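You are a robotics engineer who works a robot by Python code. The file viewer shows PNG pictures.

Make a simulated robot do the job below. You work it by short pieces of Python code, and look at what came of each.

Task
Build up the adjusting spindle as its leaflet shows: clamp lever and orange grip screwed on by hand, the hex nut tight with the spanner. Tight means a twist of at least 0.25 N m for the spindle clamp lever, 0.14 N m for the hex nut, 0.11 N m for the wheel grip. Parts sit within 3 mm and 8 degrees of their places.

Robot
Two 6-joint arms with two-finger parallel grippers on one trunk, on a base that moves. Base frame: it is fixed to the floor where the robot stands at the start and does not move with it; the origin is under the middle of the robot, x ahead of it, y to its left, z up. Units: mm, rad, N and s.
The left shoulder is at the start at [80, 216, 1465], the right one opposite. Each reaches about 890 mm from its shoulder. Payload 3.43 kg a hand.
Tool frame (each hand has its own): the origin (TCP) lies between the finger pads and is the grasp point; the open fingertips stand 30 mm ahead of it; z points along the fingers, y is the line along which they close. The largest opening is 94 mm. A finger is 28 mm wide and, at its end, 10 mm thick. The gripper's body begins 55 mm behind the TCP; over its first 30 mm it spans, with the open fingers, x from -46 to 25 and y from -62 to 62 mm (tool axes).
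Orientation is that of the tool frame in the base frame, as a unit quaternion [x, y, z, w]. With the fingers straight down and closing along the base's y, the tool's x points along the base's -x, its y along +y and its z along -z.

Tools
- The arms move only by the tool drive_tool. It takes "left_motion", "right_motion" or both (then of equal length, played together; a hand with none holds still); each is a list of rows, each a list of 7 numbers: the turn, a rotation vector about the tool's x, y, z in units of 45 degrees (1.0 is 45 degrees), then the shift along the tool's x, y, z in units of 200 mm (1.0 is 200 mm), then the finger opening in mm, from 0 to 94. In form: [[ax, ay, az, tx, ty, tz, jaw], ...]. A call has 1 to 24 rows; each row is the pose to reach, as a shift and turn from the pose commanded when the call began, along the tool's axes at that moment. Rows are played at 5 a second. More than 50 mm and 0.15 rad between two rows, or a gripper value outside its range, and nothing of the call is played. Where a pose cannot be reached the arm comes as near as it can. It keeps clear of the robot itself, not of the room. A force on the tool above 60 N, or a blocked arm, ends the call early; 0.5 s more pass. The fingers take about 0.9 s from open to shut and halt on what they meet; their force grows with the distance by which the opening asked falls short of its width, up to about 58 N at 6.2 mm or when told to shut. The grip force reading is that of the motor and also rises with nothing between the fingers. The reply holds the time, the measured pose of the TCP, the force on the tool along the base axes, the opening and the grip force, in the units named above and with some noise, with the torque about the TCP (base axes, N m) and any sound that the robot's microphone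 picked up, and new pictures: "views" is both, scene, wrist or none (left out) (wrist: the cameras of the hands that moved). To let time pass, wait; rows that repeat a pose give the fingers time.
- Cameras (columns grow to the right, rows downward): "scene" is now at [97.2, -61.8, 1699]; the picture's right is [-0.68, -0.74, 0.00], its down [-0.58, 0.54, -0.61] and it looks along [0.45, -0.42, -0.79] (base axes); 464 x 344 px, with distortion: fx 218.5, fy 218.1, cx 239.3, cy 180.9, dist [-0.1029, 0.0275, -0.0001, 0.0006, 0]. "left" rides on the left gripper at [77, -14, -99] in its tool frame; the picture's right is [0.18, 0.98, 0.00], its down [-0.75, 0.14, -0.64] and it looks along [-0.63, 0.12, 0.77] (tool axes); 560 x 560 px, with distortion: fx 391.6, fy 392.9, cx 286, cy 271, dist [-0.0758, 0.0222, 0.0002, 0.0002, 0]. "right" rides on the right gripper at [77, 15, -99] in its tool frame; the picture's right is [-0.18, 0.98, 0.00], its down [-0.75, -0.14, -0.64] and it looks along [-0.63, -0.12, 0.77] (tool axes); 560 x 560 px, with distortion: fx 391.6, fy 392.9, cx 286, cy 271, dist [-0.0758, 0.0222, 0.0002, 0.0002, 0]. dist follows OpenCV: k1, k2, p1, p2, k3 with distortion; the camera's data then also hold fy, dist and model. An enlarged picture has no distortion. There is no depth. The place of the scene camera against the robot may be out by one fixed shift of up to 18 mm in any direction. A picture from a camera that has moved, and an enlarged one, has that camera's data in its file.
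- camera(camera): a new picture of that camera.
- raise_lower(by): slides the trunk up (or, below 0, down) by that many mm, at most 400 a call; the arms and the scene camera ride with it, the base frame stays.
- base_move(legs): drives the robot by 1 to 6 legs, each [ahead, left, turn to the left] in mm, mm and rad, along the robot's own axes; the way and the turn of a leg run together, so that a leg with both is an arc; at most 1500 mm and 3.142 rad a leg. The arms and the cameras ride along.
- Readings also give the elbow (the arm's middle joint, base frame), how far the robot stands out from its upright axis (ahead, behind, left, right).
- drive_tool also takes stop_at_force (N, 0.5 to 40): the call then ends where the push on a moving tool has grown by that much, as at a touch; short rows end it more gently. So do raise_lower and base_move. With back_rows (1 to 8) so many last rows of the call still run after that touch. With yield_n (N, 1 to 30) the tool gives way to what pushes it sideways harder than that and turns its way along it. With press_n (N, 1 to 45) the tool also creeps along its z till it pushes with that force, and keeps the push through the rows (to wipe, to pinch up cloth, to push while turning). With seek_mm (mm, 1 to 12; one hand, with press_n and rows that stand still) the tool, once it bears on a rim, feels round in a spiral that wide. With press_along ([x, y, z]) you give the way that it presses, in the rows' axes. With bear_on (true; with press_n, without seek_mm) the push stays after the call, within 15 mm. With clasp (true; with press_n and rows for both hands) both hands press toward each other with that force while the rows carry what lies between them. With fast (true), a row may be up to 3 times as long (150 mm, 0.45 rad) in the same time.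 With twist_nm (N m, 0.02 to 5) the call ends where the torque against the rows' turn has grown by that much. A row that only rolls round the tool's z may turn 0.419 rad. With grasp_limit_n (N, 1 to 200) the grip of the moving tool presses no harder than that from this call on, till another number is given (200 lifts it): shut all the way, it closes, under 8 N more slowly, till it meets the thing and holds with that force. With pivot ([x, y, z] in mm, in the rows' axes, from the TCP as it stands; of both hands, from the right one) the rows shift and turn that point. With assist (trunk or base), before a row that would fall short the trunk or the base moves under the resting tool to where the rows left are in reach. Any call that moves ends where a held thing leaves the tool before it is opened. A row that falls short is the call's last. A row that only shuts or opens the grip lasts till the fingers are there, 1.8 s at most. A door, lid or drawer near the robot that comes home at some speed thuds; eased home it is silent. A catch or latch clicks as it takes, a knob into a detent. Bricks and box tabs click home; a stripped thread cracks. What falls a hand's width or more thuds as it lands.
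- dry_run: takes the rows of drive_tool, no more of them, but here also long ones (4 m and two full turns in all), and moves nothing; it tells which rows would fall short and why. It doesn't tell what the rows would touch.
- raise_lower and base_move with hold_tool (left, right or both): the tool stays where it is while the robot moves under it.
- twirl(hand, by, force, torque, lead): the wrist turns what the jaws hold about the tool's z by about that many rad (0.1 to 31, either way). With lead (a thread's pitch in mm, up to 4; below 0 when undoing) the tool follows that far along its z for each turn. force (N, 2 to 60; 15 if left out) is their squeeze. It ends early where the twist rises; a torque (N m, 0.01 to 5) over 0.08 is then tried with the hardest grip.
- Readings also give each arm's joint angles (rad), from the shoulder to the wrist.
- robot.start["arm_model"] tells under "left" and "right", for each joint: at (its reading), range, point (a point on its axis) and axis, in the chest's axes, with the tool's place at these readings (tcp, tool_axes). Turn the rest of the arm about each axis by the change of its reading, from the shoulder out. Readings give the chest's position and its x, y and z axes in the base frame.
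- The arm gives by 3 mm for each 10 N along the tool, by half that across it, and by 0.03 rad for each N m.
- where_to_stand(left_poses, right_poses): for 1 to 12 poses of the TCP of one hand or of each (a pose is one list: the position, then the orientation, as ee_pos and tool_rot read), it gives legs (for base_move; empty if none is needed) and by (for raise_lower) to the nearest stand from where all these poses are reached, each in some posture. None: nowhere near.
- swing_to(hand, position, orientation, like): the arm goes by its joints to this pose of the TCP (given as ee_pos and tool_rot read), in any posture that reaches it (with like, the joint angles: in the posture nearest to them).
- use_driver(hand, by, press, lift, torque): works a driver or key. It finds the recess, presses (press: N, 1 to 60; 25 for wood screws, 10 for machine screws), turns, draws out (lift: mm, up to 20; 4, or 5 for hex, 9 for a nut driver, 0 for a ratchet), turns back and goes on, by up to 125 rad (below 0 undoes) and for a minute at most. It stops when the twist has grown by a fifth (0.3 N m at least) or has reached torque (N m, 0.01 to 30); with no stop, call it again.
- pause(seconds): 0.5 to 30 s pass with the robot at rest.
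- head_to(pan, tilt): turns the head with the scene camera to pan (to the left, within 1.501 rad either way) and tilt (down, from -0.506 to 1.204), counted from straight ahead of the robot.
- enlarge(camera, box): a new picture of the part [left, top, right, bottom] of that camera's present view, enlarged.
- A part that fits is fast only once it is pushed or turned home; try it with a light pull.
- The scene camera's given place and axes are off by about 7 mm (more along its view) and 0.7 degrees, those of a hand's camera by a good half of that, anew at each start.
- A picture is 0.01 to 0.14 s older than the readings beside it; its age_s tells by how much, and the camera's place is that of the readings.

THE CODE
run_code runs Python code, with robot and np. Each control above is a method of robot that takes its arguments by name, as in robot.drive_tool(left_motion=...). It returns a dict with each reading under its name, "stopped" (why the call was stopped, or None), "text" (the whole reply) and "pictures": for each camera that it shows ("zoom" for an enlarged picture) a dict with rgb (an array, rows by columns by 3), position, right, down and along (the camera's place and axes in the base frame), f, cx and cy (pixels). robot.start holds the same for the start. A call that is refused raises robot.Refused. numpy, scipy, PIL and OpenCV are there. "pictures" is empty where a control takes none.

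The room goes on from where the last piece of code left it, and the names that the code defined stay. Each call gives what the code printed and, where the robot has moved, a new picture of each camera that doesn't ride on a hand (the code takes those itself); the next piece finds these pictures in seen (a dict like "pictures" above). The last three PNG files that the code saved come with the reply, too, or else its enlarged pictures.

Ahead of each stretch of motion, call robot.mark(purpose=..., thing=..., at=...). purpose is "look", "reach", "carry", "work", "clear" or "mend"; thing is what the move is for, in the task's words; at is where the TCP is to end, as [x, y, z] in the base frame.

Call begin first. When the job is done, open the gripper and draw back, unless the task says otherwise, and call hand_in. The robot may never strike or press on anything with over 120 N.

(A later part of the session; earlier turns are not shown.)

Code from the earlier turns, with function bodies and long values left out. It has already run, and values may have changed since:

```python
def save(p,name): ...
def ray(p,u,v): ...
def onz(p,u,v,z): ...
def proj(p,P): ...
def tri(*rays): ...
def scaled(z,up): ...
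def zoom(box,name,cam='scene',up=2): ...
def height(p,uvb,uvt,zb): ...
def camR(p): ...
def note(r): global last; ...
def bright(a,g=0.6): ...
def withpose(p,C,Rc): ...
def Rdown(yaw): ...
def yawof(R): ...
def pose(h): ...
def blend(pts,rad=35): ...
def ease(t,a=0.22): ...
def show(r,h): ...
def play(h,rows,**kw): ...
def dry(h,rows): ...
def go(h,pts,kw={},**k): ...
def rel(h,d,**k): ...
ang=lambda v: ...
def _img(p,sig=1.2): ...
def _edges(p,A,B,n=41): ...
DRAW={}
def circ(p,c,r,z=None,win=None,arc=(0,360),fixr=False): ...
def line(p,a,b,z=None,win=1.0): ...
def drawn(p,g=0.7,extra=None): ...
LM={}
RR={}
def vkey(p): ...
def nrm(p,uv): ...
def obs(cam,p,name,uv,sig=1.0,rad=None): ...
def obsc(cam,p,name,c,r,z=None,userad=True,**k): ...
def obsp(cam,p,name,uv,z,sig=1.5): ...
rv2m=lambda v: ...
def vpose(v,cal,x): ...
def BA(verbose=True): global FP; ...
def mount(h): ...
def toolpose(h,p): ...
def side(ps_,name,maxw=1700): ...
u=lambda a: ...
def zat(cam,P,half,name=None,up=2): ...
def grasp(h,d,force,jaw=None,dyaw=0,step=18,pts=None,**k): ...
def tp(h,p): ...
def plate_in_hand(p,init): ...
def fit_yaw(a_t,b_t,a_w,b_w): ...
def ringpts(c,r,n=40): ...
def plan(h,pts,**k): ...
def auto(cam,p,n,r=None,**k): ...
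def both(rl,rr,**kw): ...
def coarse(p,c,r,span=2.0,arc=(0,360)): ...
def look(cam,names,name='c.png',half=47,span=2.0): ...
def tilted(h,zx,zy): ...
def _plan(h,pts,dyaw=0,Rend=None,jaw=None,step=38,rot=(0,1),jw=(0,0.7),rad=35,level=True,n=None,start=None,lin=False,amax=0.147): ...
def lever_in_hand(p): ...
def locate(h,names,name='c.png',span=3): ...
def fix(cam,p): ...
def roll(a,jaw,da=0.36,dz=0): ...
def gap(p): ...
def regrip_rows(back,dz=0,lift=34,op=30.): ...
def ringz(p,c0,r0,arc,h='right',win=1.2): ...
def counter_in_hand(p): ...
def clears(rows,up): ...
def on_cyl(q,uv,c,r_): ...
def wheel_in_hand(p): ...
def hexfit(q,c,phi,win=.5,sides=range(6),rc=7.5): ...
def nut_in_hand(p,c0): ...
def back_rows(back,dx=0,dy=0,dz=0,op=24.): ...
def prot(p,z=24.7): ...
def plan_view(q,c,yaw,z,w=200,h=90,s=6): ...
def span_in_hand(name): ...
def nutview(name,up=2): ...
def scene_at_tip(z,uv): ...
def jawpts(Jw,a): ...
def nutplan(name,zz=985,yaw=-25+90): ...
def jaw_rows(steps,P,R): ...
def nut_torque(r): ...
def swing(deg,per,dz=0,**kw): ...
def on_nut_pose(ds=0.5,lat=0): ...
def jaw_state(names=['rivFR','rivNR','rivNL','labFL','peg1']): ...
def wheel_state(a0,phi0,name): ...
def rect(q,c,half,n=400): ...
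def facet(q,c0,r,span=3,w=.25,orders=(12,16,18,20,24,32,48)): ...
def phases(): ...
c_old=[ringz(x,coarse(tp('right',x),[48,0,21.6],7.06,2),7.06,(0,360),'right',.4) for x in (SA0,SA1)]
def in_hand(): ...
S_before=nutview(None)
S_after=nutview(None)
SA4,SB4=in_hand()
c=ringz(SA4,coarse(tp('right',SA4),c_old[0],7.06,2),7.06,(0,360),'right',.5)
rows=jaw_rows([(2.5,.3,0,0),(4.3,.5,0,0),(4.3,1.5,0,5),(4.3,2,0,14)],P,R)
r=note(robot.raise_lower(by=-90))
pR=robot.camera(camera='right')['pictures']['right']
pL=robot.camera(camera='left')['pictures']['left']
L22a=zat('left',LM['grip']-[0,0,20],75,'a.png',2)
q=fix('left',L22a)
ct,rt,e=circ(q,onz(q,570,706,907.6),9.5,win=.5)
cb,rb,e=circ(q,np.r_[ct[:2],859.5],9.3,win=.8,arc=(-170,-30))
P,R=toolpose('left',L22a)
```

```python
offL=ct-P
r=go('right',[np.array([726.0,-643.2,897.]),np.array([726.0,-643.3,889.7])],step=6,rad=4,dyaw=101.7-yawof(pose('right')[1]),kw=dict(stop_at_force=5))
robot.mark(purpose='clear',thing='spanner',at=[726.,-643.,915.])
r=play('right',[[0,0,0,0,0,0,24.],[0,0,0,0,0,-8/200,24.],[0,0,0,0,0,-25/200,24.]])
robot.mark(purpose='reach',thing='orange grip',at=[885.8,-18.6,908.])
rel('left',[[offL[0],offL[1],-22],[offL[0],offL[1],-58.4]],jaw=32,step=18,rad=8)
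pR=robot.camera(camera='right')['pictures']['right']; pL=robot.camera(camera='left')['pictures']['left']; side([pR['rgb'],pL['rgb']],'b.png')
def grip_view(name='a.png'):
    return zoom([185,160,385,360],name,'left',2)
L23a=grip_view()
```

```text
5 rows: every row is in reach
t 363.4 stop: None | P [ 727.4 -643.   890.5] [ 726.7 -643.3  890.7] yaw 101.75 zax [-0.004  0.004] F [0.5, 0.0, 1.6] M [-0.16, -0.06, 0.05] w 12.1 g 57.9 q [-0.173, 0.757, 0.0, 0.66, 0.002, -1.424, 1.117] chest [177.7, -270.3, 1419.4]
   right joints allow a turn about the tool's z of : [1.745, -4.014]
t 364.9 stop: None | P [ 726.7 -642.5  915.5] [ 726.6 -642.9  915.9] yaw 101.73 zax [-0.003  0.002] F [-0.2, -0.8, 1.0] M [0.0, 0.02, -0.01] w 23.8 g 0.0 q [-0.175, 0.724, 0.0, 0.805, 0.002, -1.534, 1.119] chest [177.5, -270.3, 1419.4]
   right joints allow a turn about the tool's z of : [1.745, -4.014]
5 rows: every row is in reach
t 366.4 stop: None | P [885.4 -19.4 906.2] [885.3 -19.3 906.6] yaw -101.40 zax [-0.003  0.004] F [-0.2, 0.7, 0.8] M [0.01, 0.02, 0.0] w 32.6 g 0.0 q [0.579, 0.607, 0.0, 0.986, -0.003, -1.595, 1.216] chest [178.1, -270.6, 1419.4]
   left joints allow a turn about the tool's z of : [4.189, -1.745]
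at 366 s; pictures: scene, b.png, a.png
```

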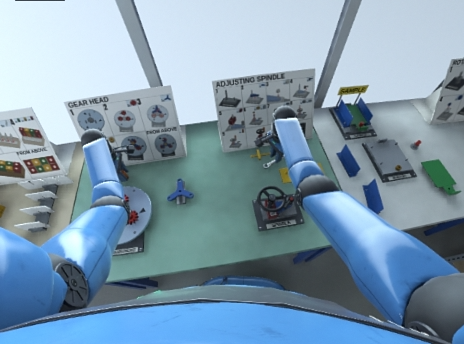

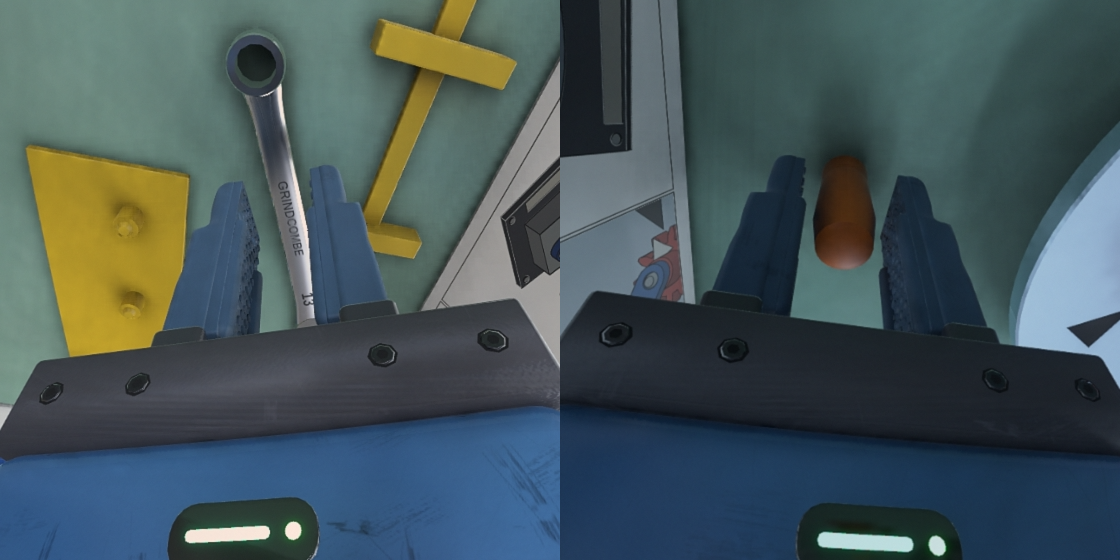

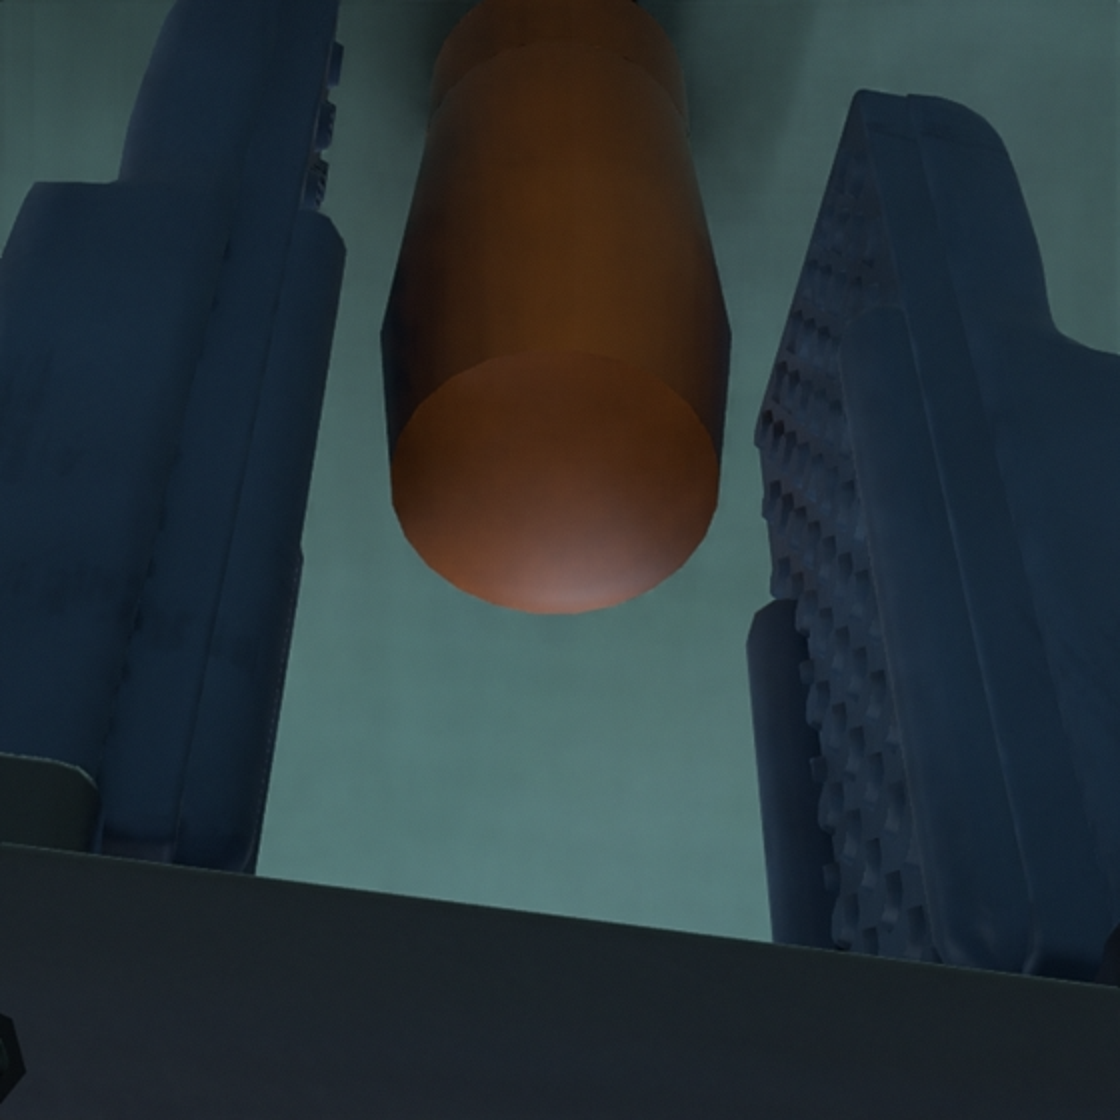

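```python
def grip_in_hand(c0=(0,0,-1.),name='a.png',top=(0,360),bot=(-60,60),win=.9):
    p=zoom([205,130,365,290],None,'left',2); q=tp('left',p)
    c=coarse(q,c0,9.54,2.5,top)
    for w in (.5,.3): c=ringz(p,c,9.54,top,'left',w)
    b=coarse(q,c+[0,0,48.1],9.55,2.5,bot)
    b,rb,e=circ(q,b,9.55,win=.4,arc=bot,fixr=True); print('top',c,'bottom',b,'e %.3f'%e)
    if name: side([drawn(p)],name)
    return c,b
gt,gb=grip_in_hand()
```

```text
ring r 9.54 [ 0.056 -0.415 -0.265] e 0.022
   ring r 9.54 [ 0.061 -0.415 -0.263] e 0.020
top [ 0.061 -0.415 -0.263] bottom [ 0.304 -0.588 47.837] e 0.025
at 366 s; pictures: a.png
```

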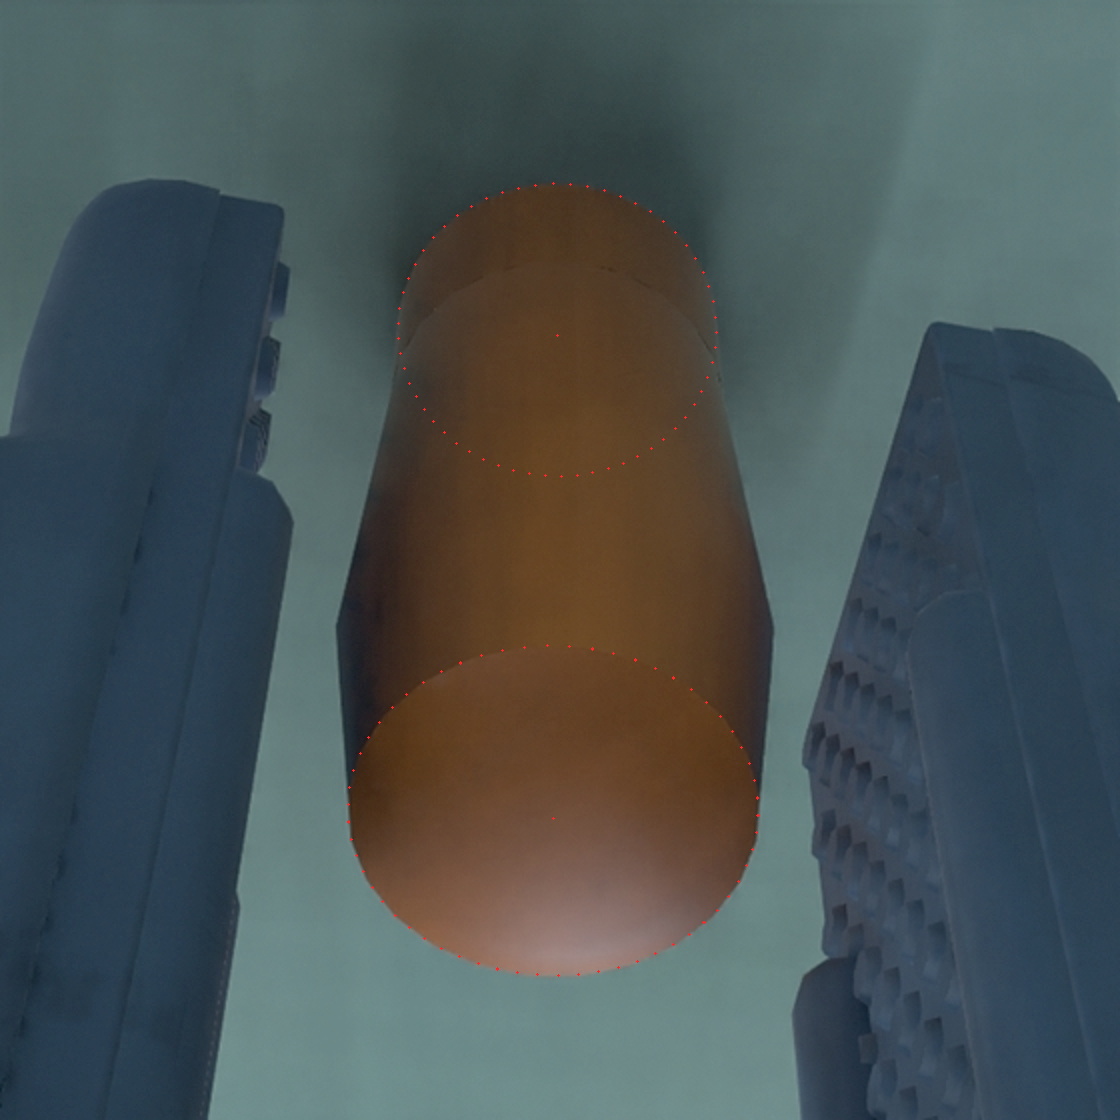

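```python
r=play('left',[[0,0,0,0,-.4/200,0,0.]],grasp_limit_n=40)
gt,gb=grip_in_hand(name=None,top=(60,240),bot=(-20,70))
assert 18<r['left_width']<23
robot.mark(purpose='carry',thing='orange grip',at=[521.8,-566.1,1022.])
r=note(robot.raise_lower(by=90)); show(r,'left')
rl=plan('left',[np.array([780,-180,1040.]),np.array([521.8,-566.1,1056.])],dyaw=(-92-yawof(pose('left')[1])),step=45)
rr=plan('right',[np.array([660,-720,1030.]),np.array([520,-850,1035.])],n=int(len(rl)*.6),dyaw=-25)
r=both(rl,rr)
gt,gb=grip_in_hand(top=(60,240),bot=(-20,70))
pL=robot.camera(camera='left')['pictures']['left']; side([pL['rgb']],'b.png')
```

```text
t 367.6 stop: None | P [885.8 -19.6 906.3] [886.  -19.  906.4] yaw -101.37 zax [-0.004  0.003] F [-1.2, 0.9, 1.0] M [0.01, -0.06, 0.01] w 20.3 g 37.2 q [0.578, 0.611, 0.0, 0.981, -0.003, -1.595, 1.216] chest [177.8, -270.6, 1419.4]
   left joints allow a turn about the tool's z of : [4.189, -1.745]
   ring r 9.54 [-0.192  0.051 -0.099] e 0.025
   ring r 9.54 [-0.233  0.063 -0.049] e 0.023
top [-0.233  0.063 -0.049] bottom [ 0.126  0.187 48.051] e 0.020
t 369.3 stop: None | P [886.9 -18.8 994.6] [886.3 -18.7 995.5] yaw -101.36 zax [-0.004  0.003] F [0.1, 0.4, -1.0] M [0.0, -0.03, -0.01] w 20.3 g 36.9 q [0.578, 0.609, 0.0, 0.979, -0.003, -1.592, 1.216] chest [177.5, -270.5, 1507.4]
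19 every row is in reach
t 373.5 stop: None | P [ 522.5 -567.6 1057.8] [ 522.2 -567.4 1057.7] yaw -91.95 zax [0.    0.005] F [-1.0, -0.4, 0.2] M [-0.02, -0.04, -0.01] w 20.3 g 36.8 q [-0.77, 0.431, 0.0, 1.468, -0.002, -1.904, 2.728] chest [177.4, -270.9, 1507.4]
   left joints allow a turn about the tool's z of : [5.585, -0.175]
   right joints allow a turn about the tool's z of : [1.92, -4.014]
t 373.5 stop: None | P [ 521.7 -849.5 1036. ] [ 521.1 -849.9 1035.5] yaw 76.39 zax [-0.007  0.008] F [0.1, -0.9, 0.1] M [-0.03, -0.02, 0.03] w 23.8 g 0.0 q [0.351, 0.436, 0.0, 1.391, 0.002, -1.838, 1.038] chest [177.4, -270.9, 1507.4]
   left joints allow a turn about the tool's z of : [5.585, -0.175]
   right joints allow a turn about the tool's z of : [1.92, -4.014]
   ring r 9.54 [ 0.116 -0.032 -0.464] e 0.026
   ring r 9.54 [ 0.032 -0.012 -0.359] e 0.025
top [ 0.032 -0.012 -0.359] bottom [ 0.341  0.121 47.741] e 0.018
at 374 s; pictures: scene, a.png, b.png
```

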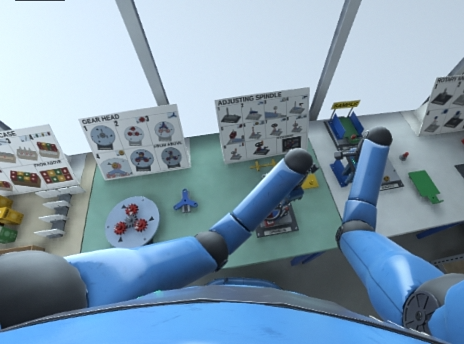

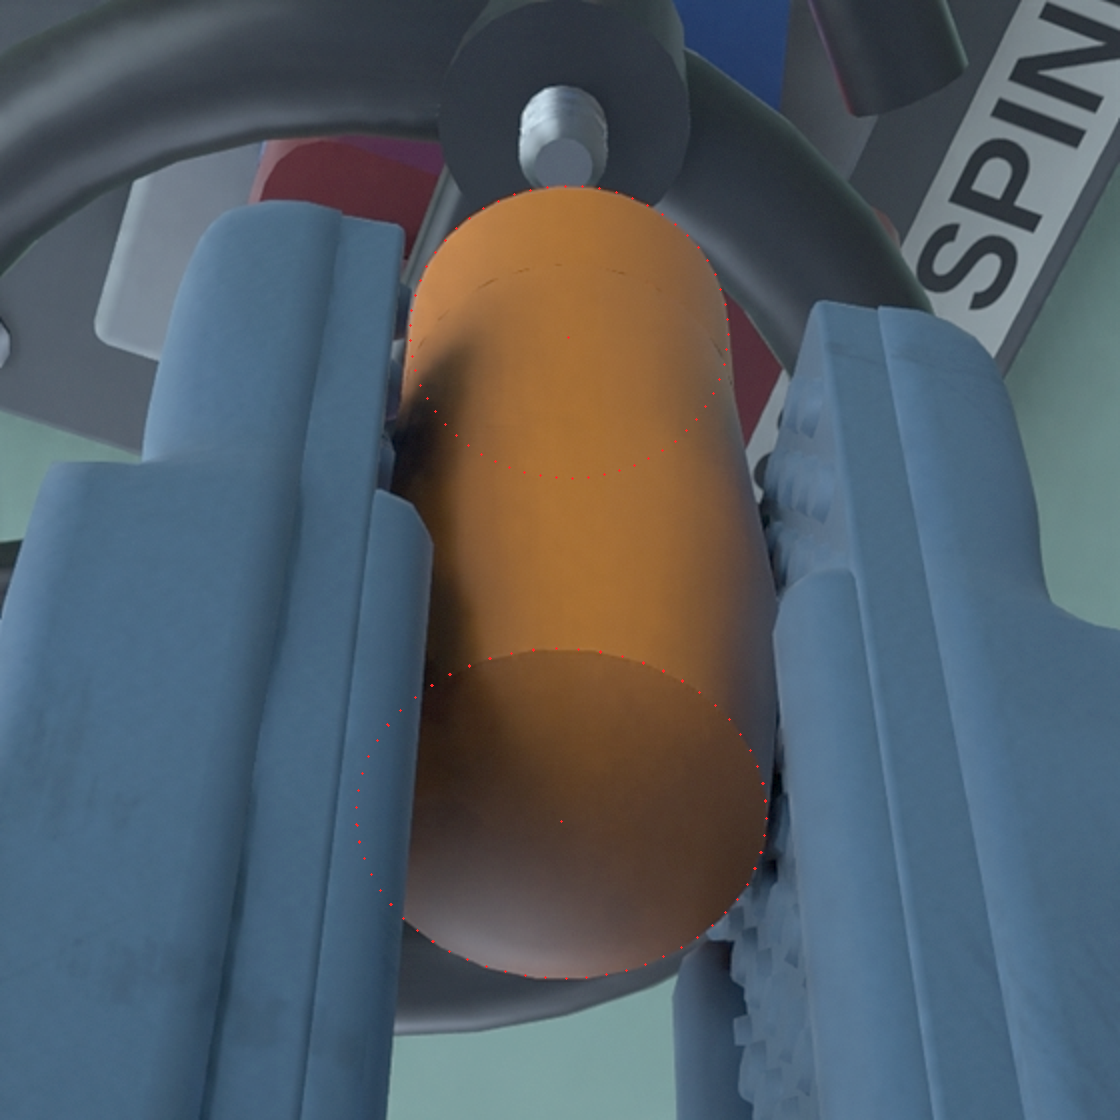

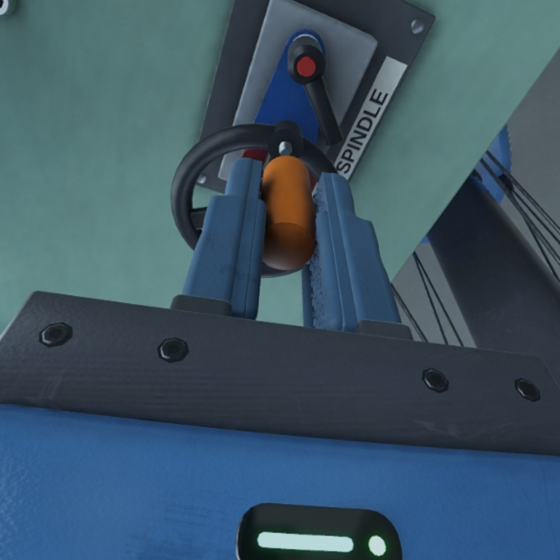

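```python
LG=['rivNR','rivFL','labNR','labFR']
P,R=locate('left',LG)
c0=np.array([521.8,-566.1,978.5]); p2=zat('left',c0,47,None,1.5); q2=fix('left',p2)
for z in (978,978.7,979.4):
    DRAW.pop(id(p2['rgb']),None); c0[2]=z
    s,r_,e=circ(q2,coarse(q2,c0,2.0,2.0,(-220,40)),2.0,win=.2,arc=(-220,40)); print('stud',s,r_,e,'wheel %.2f'%ang(s-LM['tip']),np.linalg.norm((s-LM['tip'])[:2]),'right cam radius',44.46-(z-978)*.57)
c1=np.array([515.4,-596.4,939.]); p3=zat('left',c1,47,None,1.5); q3=fix('left',p3)
cap,rc,e=circ(q3,c1,5.5,win=1.2); print('cap',cap,rc,e)
side([drawn(q2),drawn(q3)],'a.png'); print('grip bottom',P+R@gb)
```

```text
rivNR r 4.46 e 0.029 moved [-4.9 13.6]
   rivFL r 4.40 e 0.031 moved [-2.2 10.4]
   labNR moved [-5.8 14.9]
   labFR moved [-5.3 14.9]
located [ 521.81 -568.52 1057.32] yaw -91.92 [0.    0.005] res [0.6 0.1 0.3 0.2]
stud [ 521.801 -565.548  978.   ] 2.02757757271975 0.013101504393173702 wheel -101.88 43.855949072920644 right cam radius 44.46
stud [ 521.843 -565.852  978.7  ] 2.0197078055498596 0.012738784303705675 wheel -101.74 44.14409751726302 right cam radius 44.06099999999997
stud [ 521.884 -566.156  979.4  ] 2.0119943261446713 0.013155174925946422 wheel -101.61 44.433437900712946 right cam radius 43.66200000000001
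cap [ 515.786 -596.871  939.   ] 4.751264186832914 0.047347172240247204
grip bottom [ 521.697 -568.636 1009.574]
at 374 s; pictures: c.png, a.png
```

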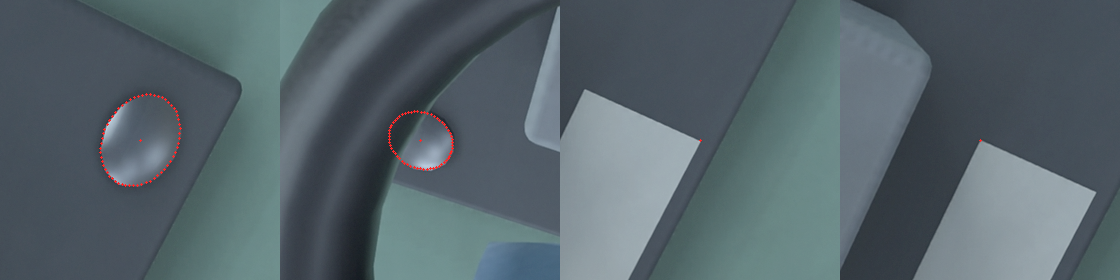

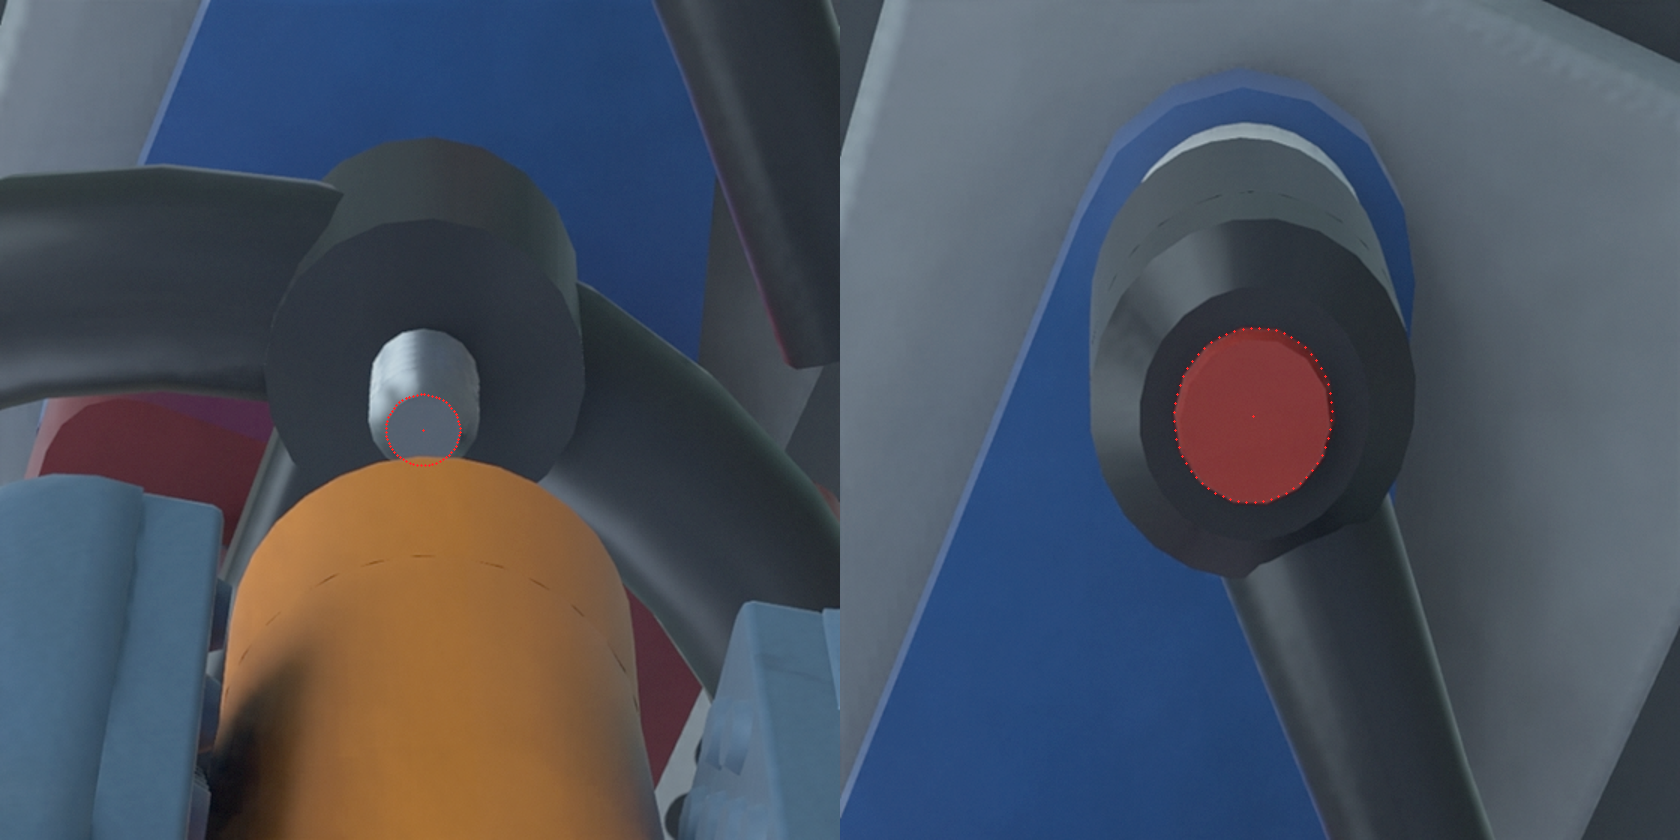

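```python
STUD=np.array([521.84,-565.82,978.6])
LM['cap']=cap; RR['cap']=4.75
d=STUD+[0,0,3]-(P+R@gb)
rel('left',[[d[0],d[1],d[2]*.5],d],step=10,rad=5)
def foot(name='a.png'):
    P,R=locate('left',['rivNR','labNR','labFR','cap']); B=P+R@gb; print('foot',B,'off',B-STUD); zat('left',STUD,60,name,1.5); return P,R,B
P,R,B=foot()
```

```text
4 rows: every row is in reach
t 374.6 stop: None | P [ 523.1 -564.9 1027.3] [ 522.9 -564.4 1027.7] yaw -92.00 zax [-0.001  0.007] F [-0.3, -0.5, -0.4] M [0.01, 0.03, -0.01] w 20.3 g 36.4 q [-0.766, 0.412, 0.0, 1.407, -0.002, -1.824, 2.724] chest [177.5, -270.8, 1507.4]
   left joints allow a turn about the tool's z of : [5.585, -0.175]
   rivNR r 4.43 e 0.025 moved [-11.8  24.2]
   labNR moved [-0. -0.]
   labFR moved [ 0. -0.]
   cap r 4.76 e 0.029 moved [-10.7  28. ]
located [ 522.45 -565.07 1026.92] yaw -92.49 [-0.     0.009] res [4.5 3.2 3.9 6.9]
foot [ 522.298 -564.981  979.175] off [0.458 0.839 0.575]
at 375 s; pictures: scene, c.png, a.png
```

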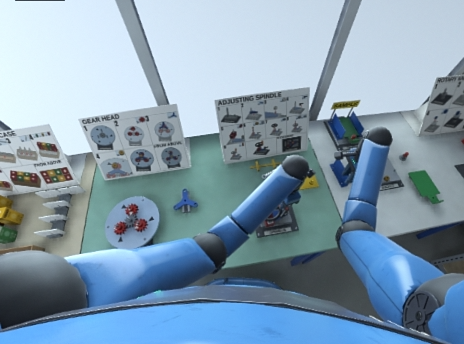

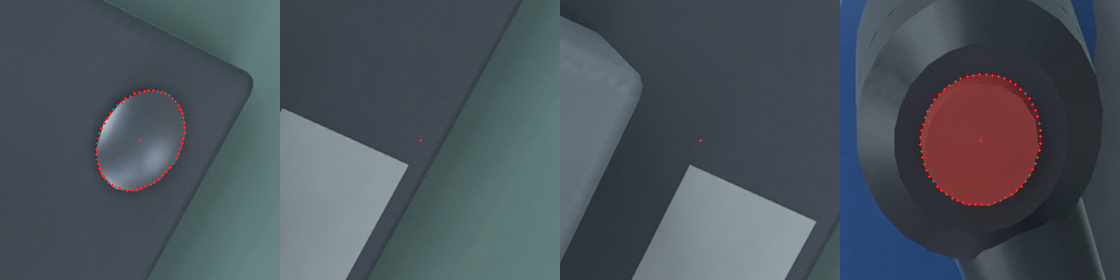

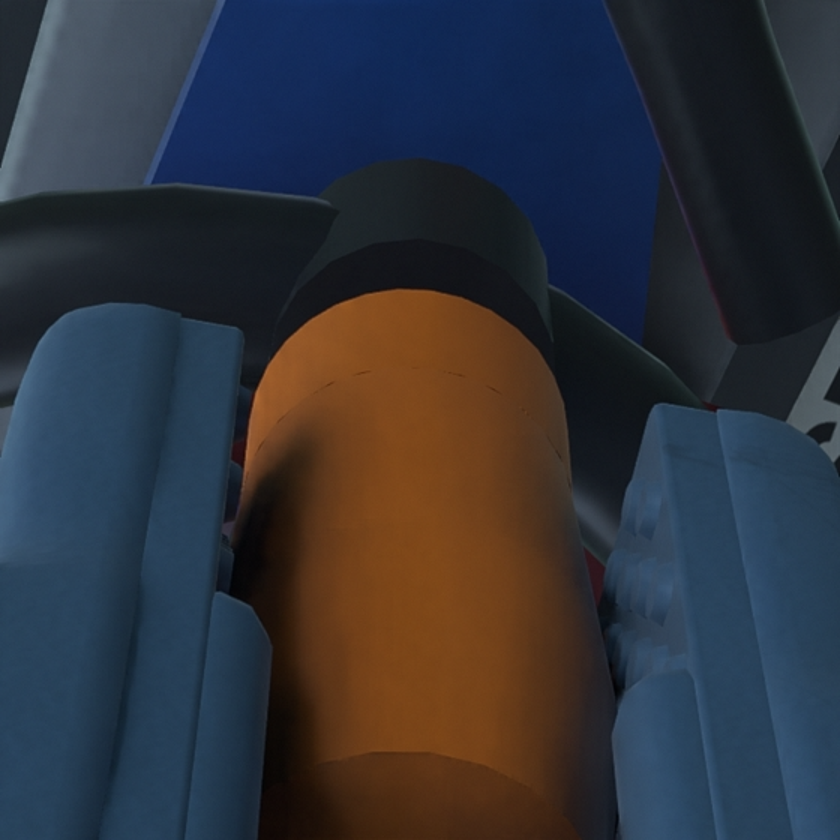

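```python
def foot(name='a.png'):
    P,R=locate('left',['rivNR','cap']); B=P+R@gb; print('foot',B,'off',B-STUD)
    P,R=locate('left',['rivNR','labNR','labFR','cap']); B=P+R@gb; print('foot',B,'off',B-STUD); zat('left',STUD,60,name,1.5); return P,R,B
P,R,B=foot(None)
```

```text
rivNR r 4.43 e 0.027 moved [-8.5 19.8]
   cap r 4.75 e 0.023 moved [-10.8  27.9]
located [ 522.27 -565.85 1027.87] yaw -92.04 [-0.001  0.006] res [0.3 0.2]
foot [ 522.104 -565.881  980.128] off [ 0.264 -0.061  1.528]
   rivNR r 4.44 e 0.025 moved [-0.   1.1]
   labNR moved [ 1.7 -0.2]
   labFR moved [ 0. -0.]
   cap r 4.75 e 0.026 moved [-10.8  27.9]
located [ 522.46 -565.05 1026.7 ] yaw -92.53 [-0.     0.009] res [4.7 3.3 3.7 6.7]
foot [ 522.312 -564.961  978.956] off [0.472 0.859 0.356]
at 375 s; pictures: c.png
```

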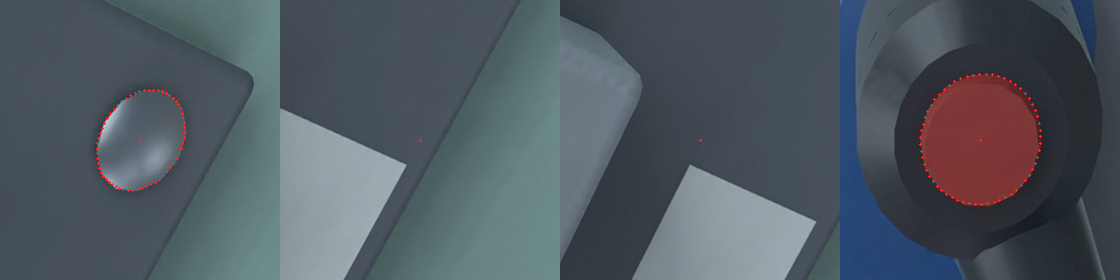

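```python
def foot(name='a.png',names=['rivNR','cap']):
    P,R=locate('left',names); B=P+R@gb; print('foot',B,'off',B-STUD); zat('left',STUD,60,name,1.5); return P,R,B
r=rel('left',[[-.25,0,-1.5],[-.25,0,-7.]],step=1.5,rad=1,kw=dict(stop_at_force=3.5))
P,R,B=foot()
```

```text
6 rows: every row is in reach
t 376.2 stop: stopped in row 5 (left hand): the force on the tool changed by as much as was asked; the commanded pose now lies on the row's line, as far along as the tool got | P [ 522.6 -564.5 1022.3] [ 522.  -563.9 1022.4] yaw -91.97 zax [0.001 0.006] F [-0.7, 1.7, 1.6] M [-0.05, -0.02, 0.0] w 20.3 g 36.9 q [-0.768, 0.407, 0.0, 1.396, -0.003, -1.81, 2.724] chest [177.3, -270.6, 1507.4]
   left joints allow a turn about the tool's z of : [5.585, -0.175]
   stopped in row 5 (left hand) : the force on the tool changed by as much as was asked; the commanded pose now lies on the row's line, as far along as the tool got
   rivNR r 4.43 e 0.036 moved [-7. 26.]
   cap r 4.75 e 0.029 moved [ 0.  30.2]
located [ 521.71 -565.37 1022.43] yaw -91.98 [0.002 0.006] res [0.6 0.2]
foot [ 521.686 -565.41   974.687] off [-0.154  0.41  -3.913]
at 376 s; pictures: scene, c.png, a.png
```

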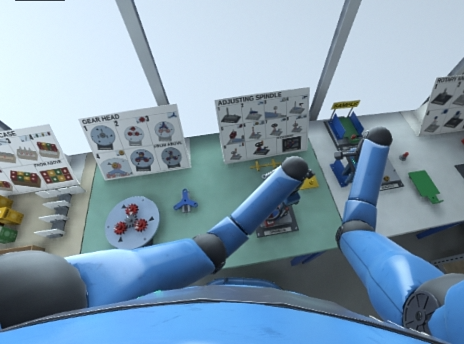

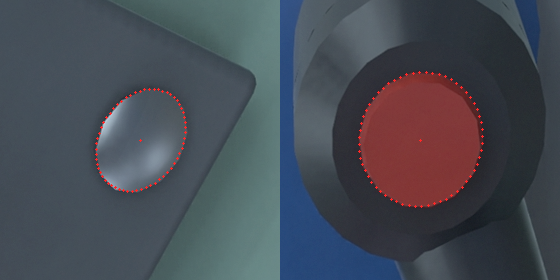

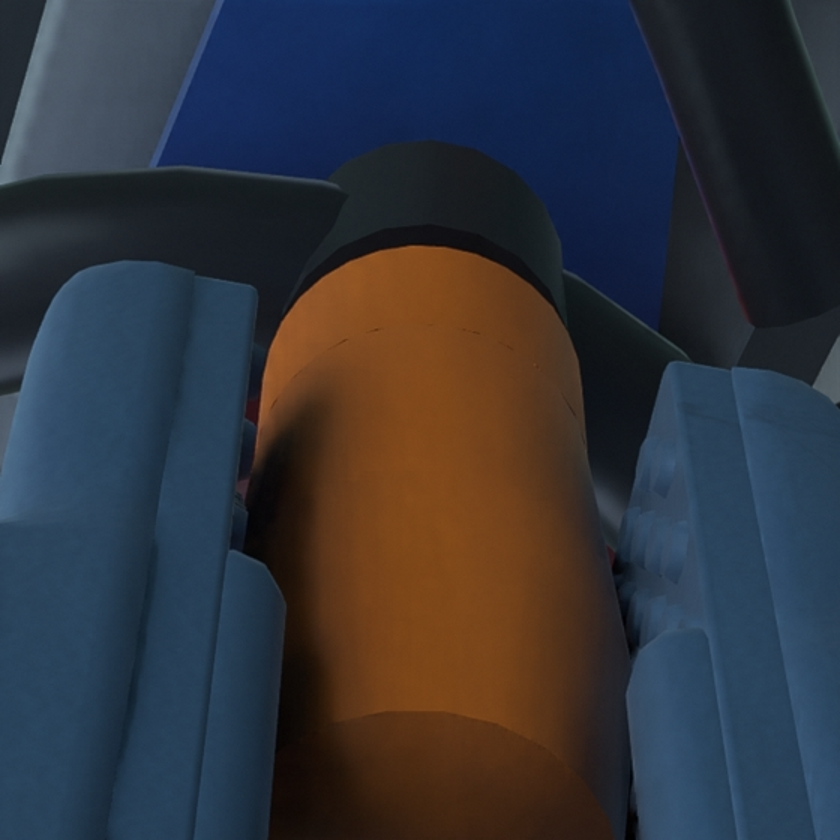

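```python
for z in (970.,971,972):
    c,r_,e=circ(q2,np.r_[STUD[:2],z],9.0,win=.8,arc=(-190,10)); print(z,c-STUD,r_,e)
robot.mark(purpose='work',thing='orange grip',at=[521.8,-565.8,1018.5])
r=play('left',roll(5.5,0),press_n=4,twist_nm=0.13)
pL=robot.camera(camera='left')['pictures']['left']; side([pL['rgb']],'b.png')
gt,gb=grip_in_hand(top=(60,240),bot=(-20,70))
```

```text
970.0 [-0.111  0.695 -8.6  ] 9.094679388675342 0.039363505145836086
971 [-0.063  0.263 -7.6  ] 9.033371106958489 0.04004068321402521
972 [ 0.002 -0.143 -6.6  ] 8.995784360022869 0.039989601692694166
t 380.2 stop: None | P [ 522.  -564.6 1021.7] [ 522.  -564.4 1021.6] yaw -47.34 zax [-0.  0.] F [-0.3, -1.5, 3.2] M [0.01, 0.0, 0.01] w 20.3 g 36.7 q [-0.766, 0.403, 0.0, 1.4, 0.002, -1.805, -2.779] chest [177.1, -270.8, 1507.4]
   left joints allow a turn about the tool's z of : [0.175, -5.76]
   ring r 9.54 [ 0.343 -0.027 -0.679] e 0.024
   ring r 9.54 [ 0.372 -0.041 -0.716] e 0.023
top [ 0.372 -0.041 -0.716] bottom [ 0.427 -0.012 47.384] e 0.016
at 380 s; pictures: scene, b.png, a.png
```

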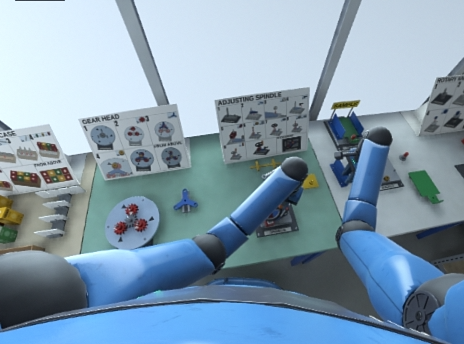

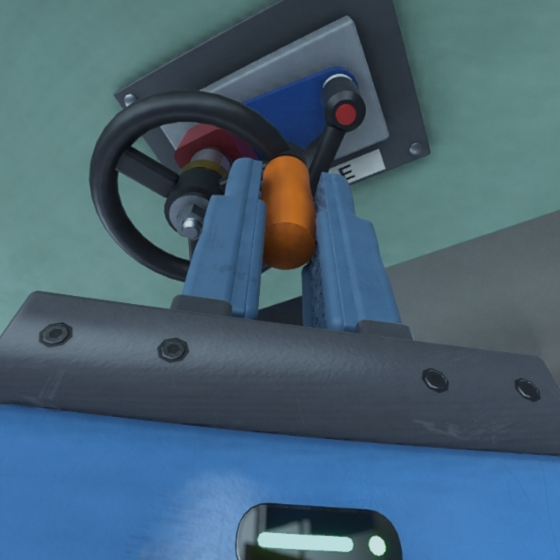

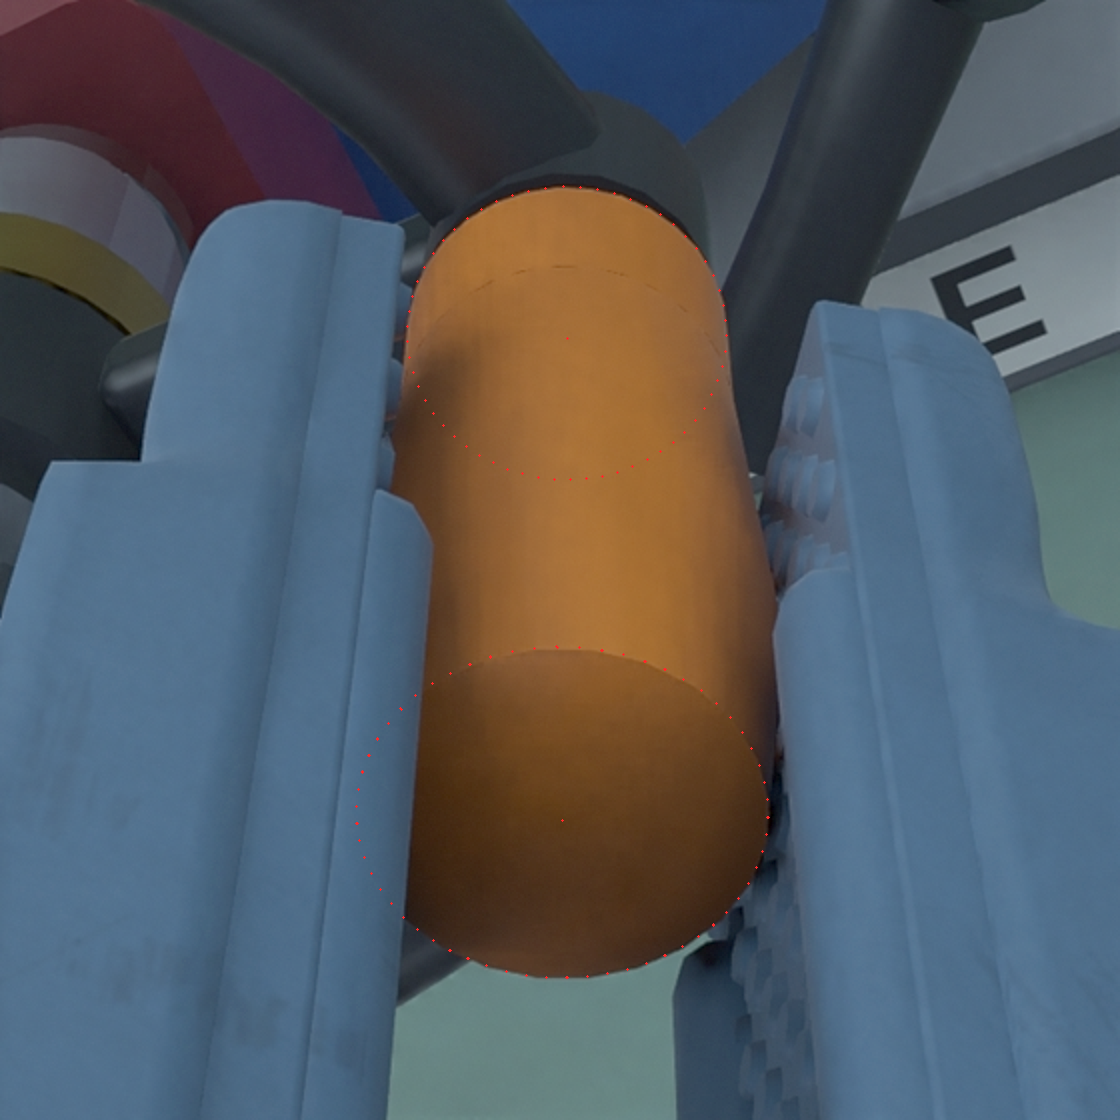

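```python
P,R,B=foot(None,['rivNR','cap','tip'])
r=play('left',[[0,0,0,0,0,-x/200,0.] for x in (1.2,2.4,2.4,2.4)])
P,R,B=foot(None,['rivNR','cap','tip'])
```

```text
rivNR r 4.45 e 0.035 moved [-14.5   0.7]
   cap r 4.76 e 0.026 moved [-26.9  -4.1]
   tip r 2.98 e 0.015 moved [-20.3  -3.7]
located [ 521.09 -565.7  1022.38] yaw -47.45 [-0.001  0.   ] res [1.4 2.4 1.1]
foot [ 521.333 -566.     974.995] off [-0.507 -0.18  -3.605]
t 381.0 stop: None | P [ 522.1 -564.6 1021.7] [ 522.  -564.2 1021.8] yaw -47.07 zax [-0.002  0.   ] F [-0.9, -2.3, -2.0] M [-0.06, 0.02, -0.02] w 20.3 g 36.7 q [-0.766, 0.401, 0.0, 1.403, 0.002, -1.805, -2.775] chest [177.4, -271.4, 1508.2]
   left_mean force : [-0.84, -2.46, -1.07]
   right_mean force : [0.28, -0.26, 0.09]
   left joints allow a turn about the tool's z of : [0.175, -5.76]
   rivNR r 4.44 e 0.038 moved [-15.5   5.9]
   cap r 4.80 e 0.032 moved [-29.2   3.7]
   tip r 2.99 e 0.016 moved [-23.2   4.6]
located [ 521.16 -565.62 1022.38] yaw -47.27 [-0.002 -0.001] res [1.6 2.2 1. ]
foot [ 521.357 -565.948  974.994] off [-0.483 -0.128 -3.606]
at 381 s; pictures: scene, c.png
```

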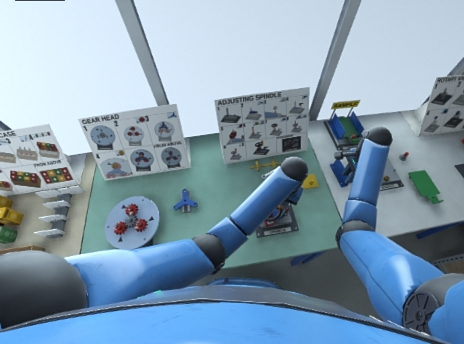

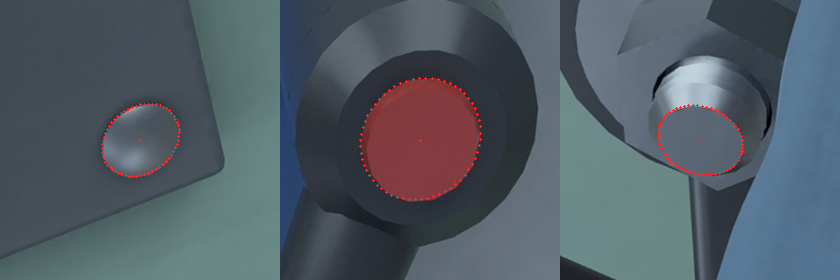

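```python
rows=back_rows(5.6,op=30.,dz=.5); rows=rows[:1]+rows[2:]
r=play('left',rows,grasp_limit_n=40)
gt,gb=grip_in_hand(top=(60,240),bot=(-20,70))
P,R,B=foot('b.png')
```

```text
t 385.8 stop: None | P [ 521.8 -563.5 1022.2] [ 522.1 -563.5 1022. ] yaw -86.37 zax [-0.005  0.001] F [-0.7, 0.7, 1.2] M [0.01, -0.01, -0.03] w 19.7 g 37.6 q [-0.764, 0.405, 0.0, 1.401, 0.005, -1.81, 2.822] chest [176.6, -270.8, 1508.6]
   left joints allow a turn about the tool's z of : [5.76, -0.175]
   ring r 9.54 [ 1.264 -0.136 -0.284] e 0.031
   ring r 9.54 [ 1.086 -0.088 -0.057] e 0.027
top [ 1.086 -0.088 -0.057] bottom [ 1.003 -0.212 48.043] e 0.014
   rivNR r 4.42 e 0.031 moved [-15.4  11. ]
   cap r 4.72 e 0.031 moved [-16.   11.1]
located [ 521.43 -564.62 1021.81] yaw -86.37 [-0.007  0.   ] res [0.5 0.1]
foot [ 521.39  -565.596  973.761] off [-0.45   0.224 -4.839]
at 386 s; pictures: scene, a.png, c.png, b.png
```

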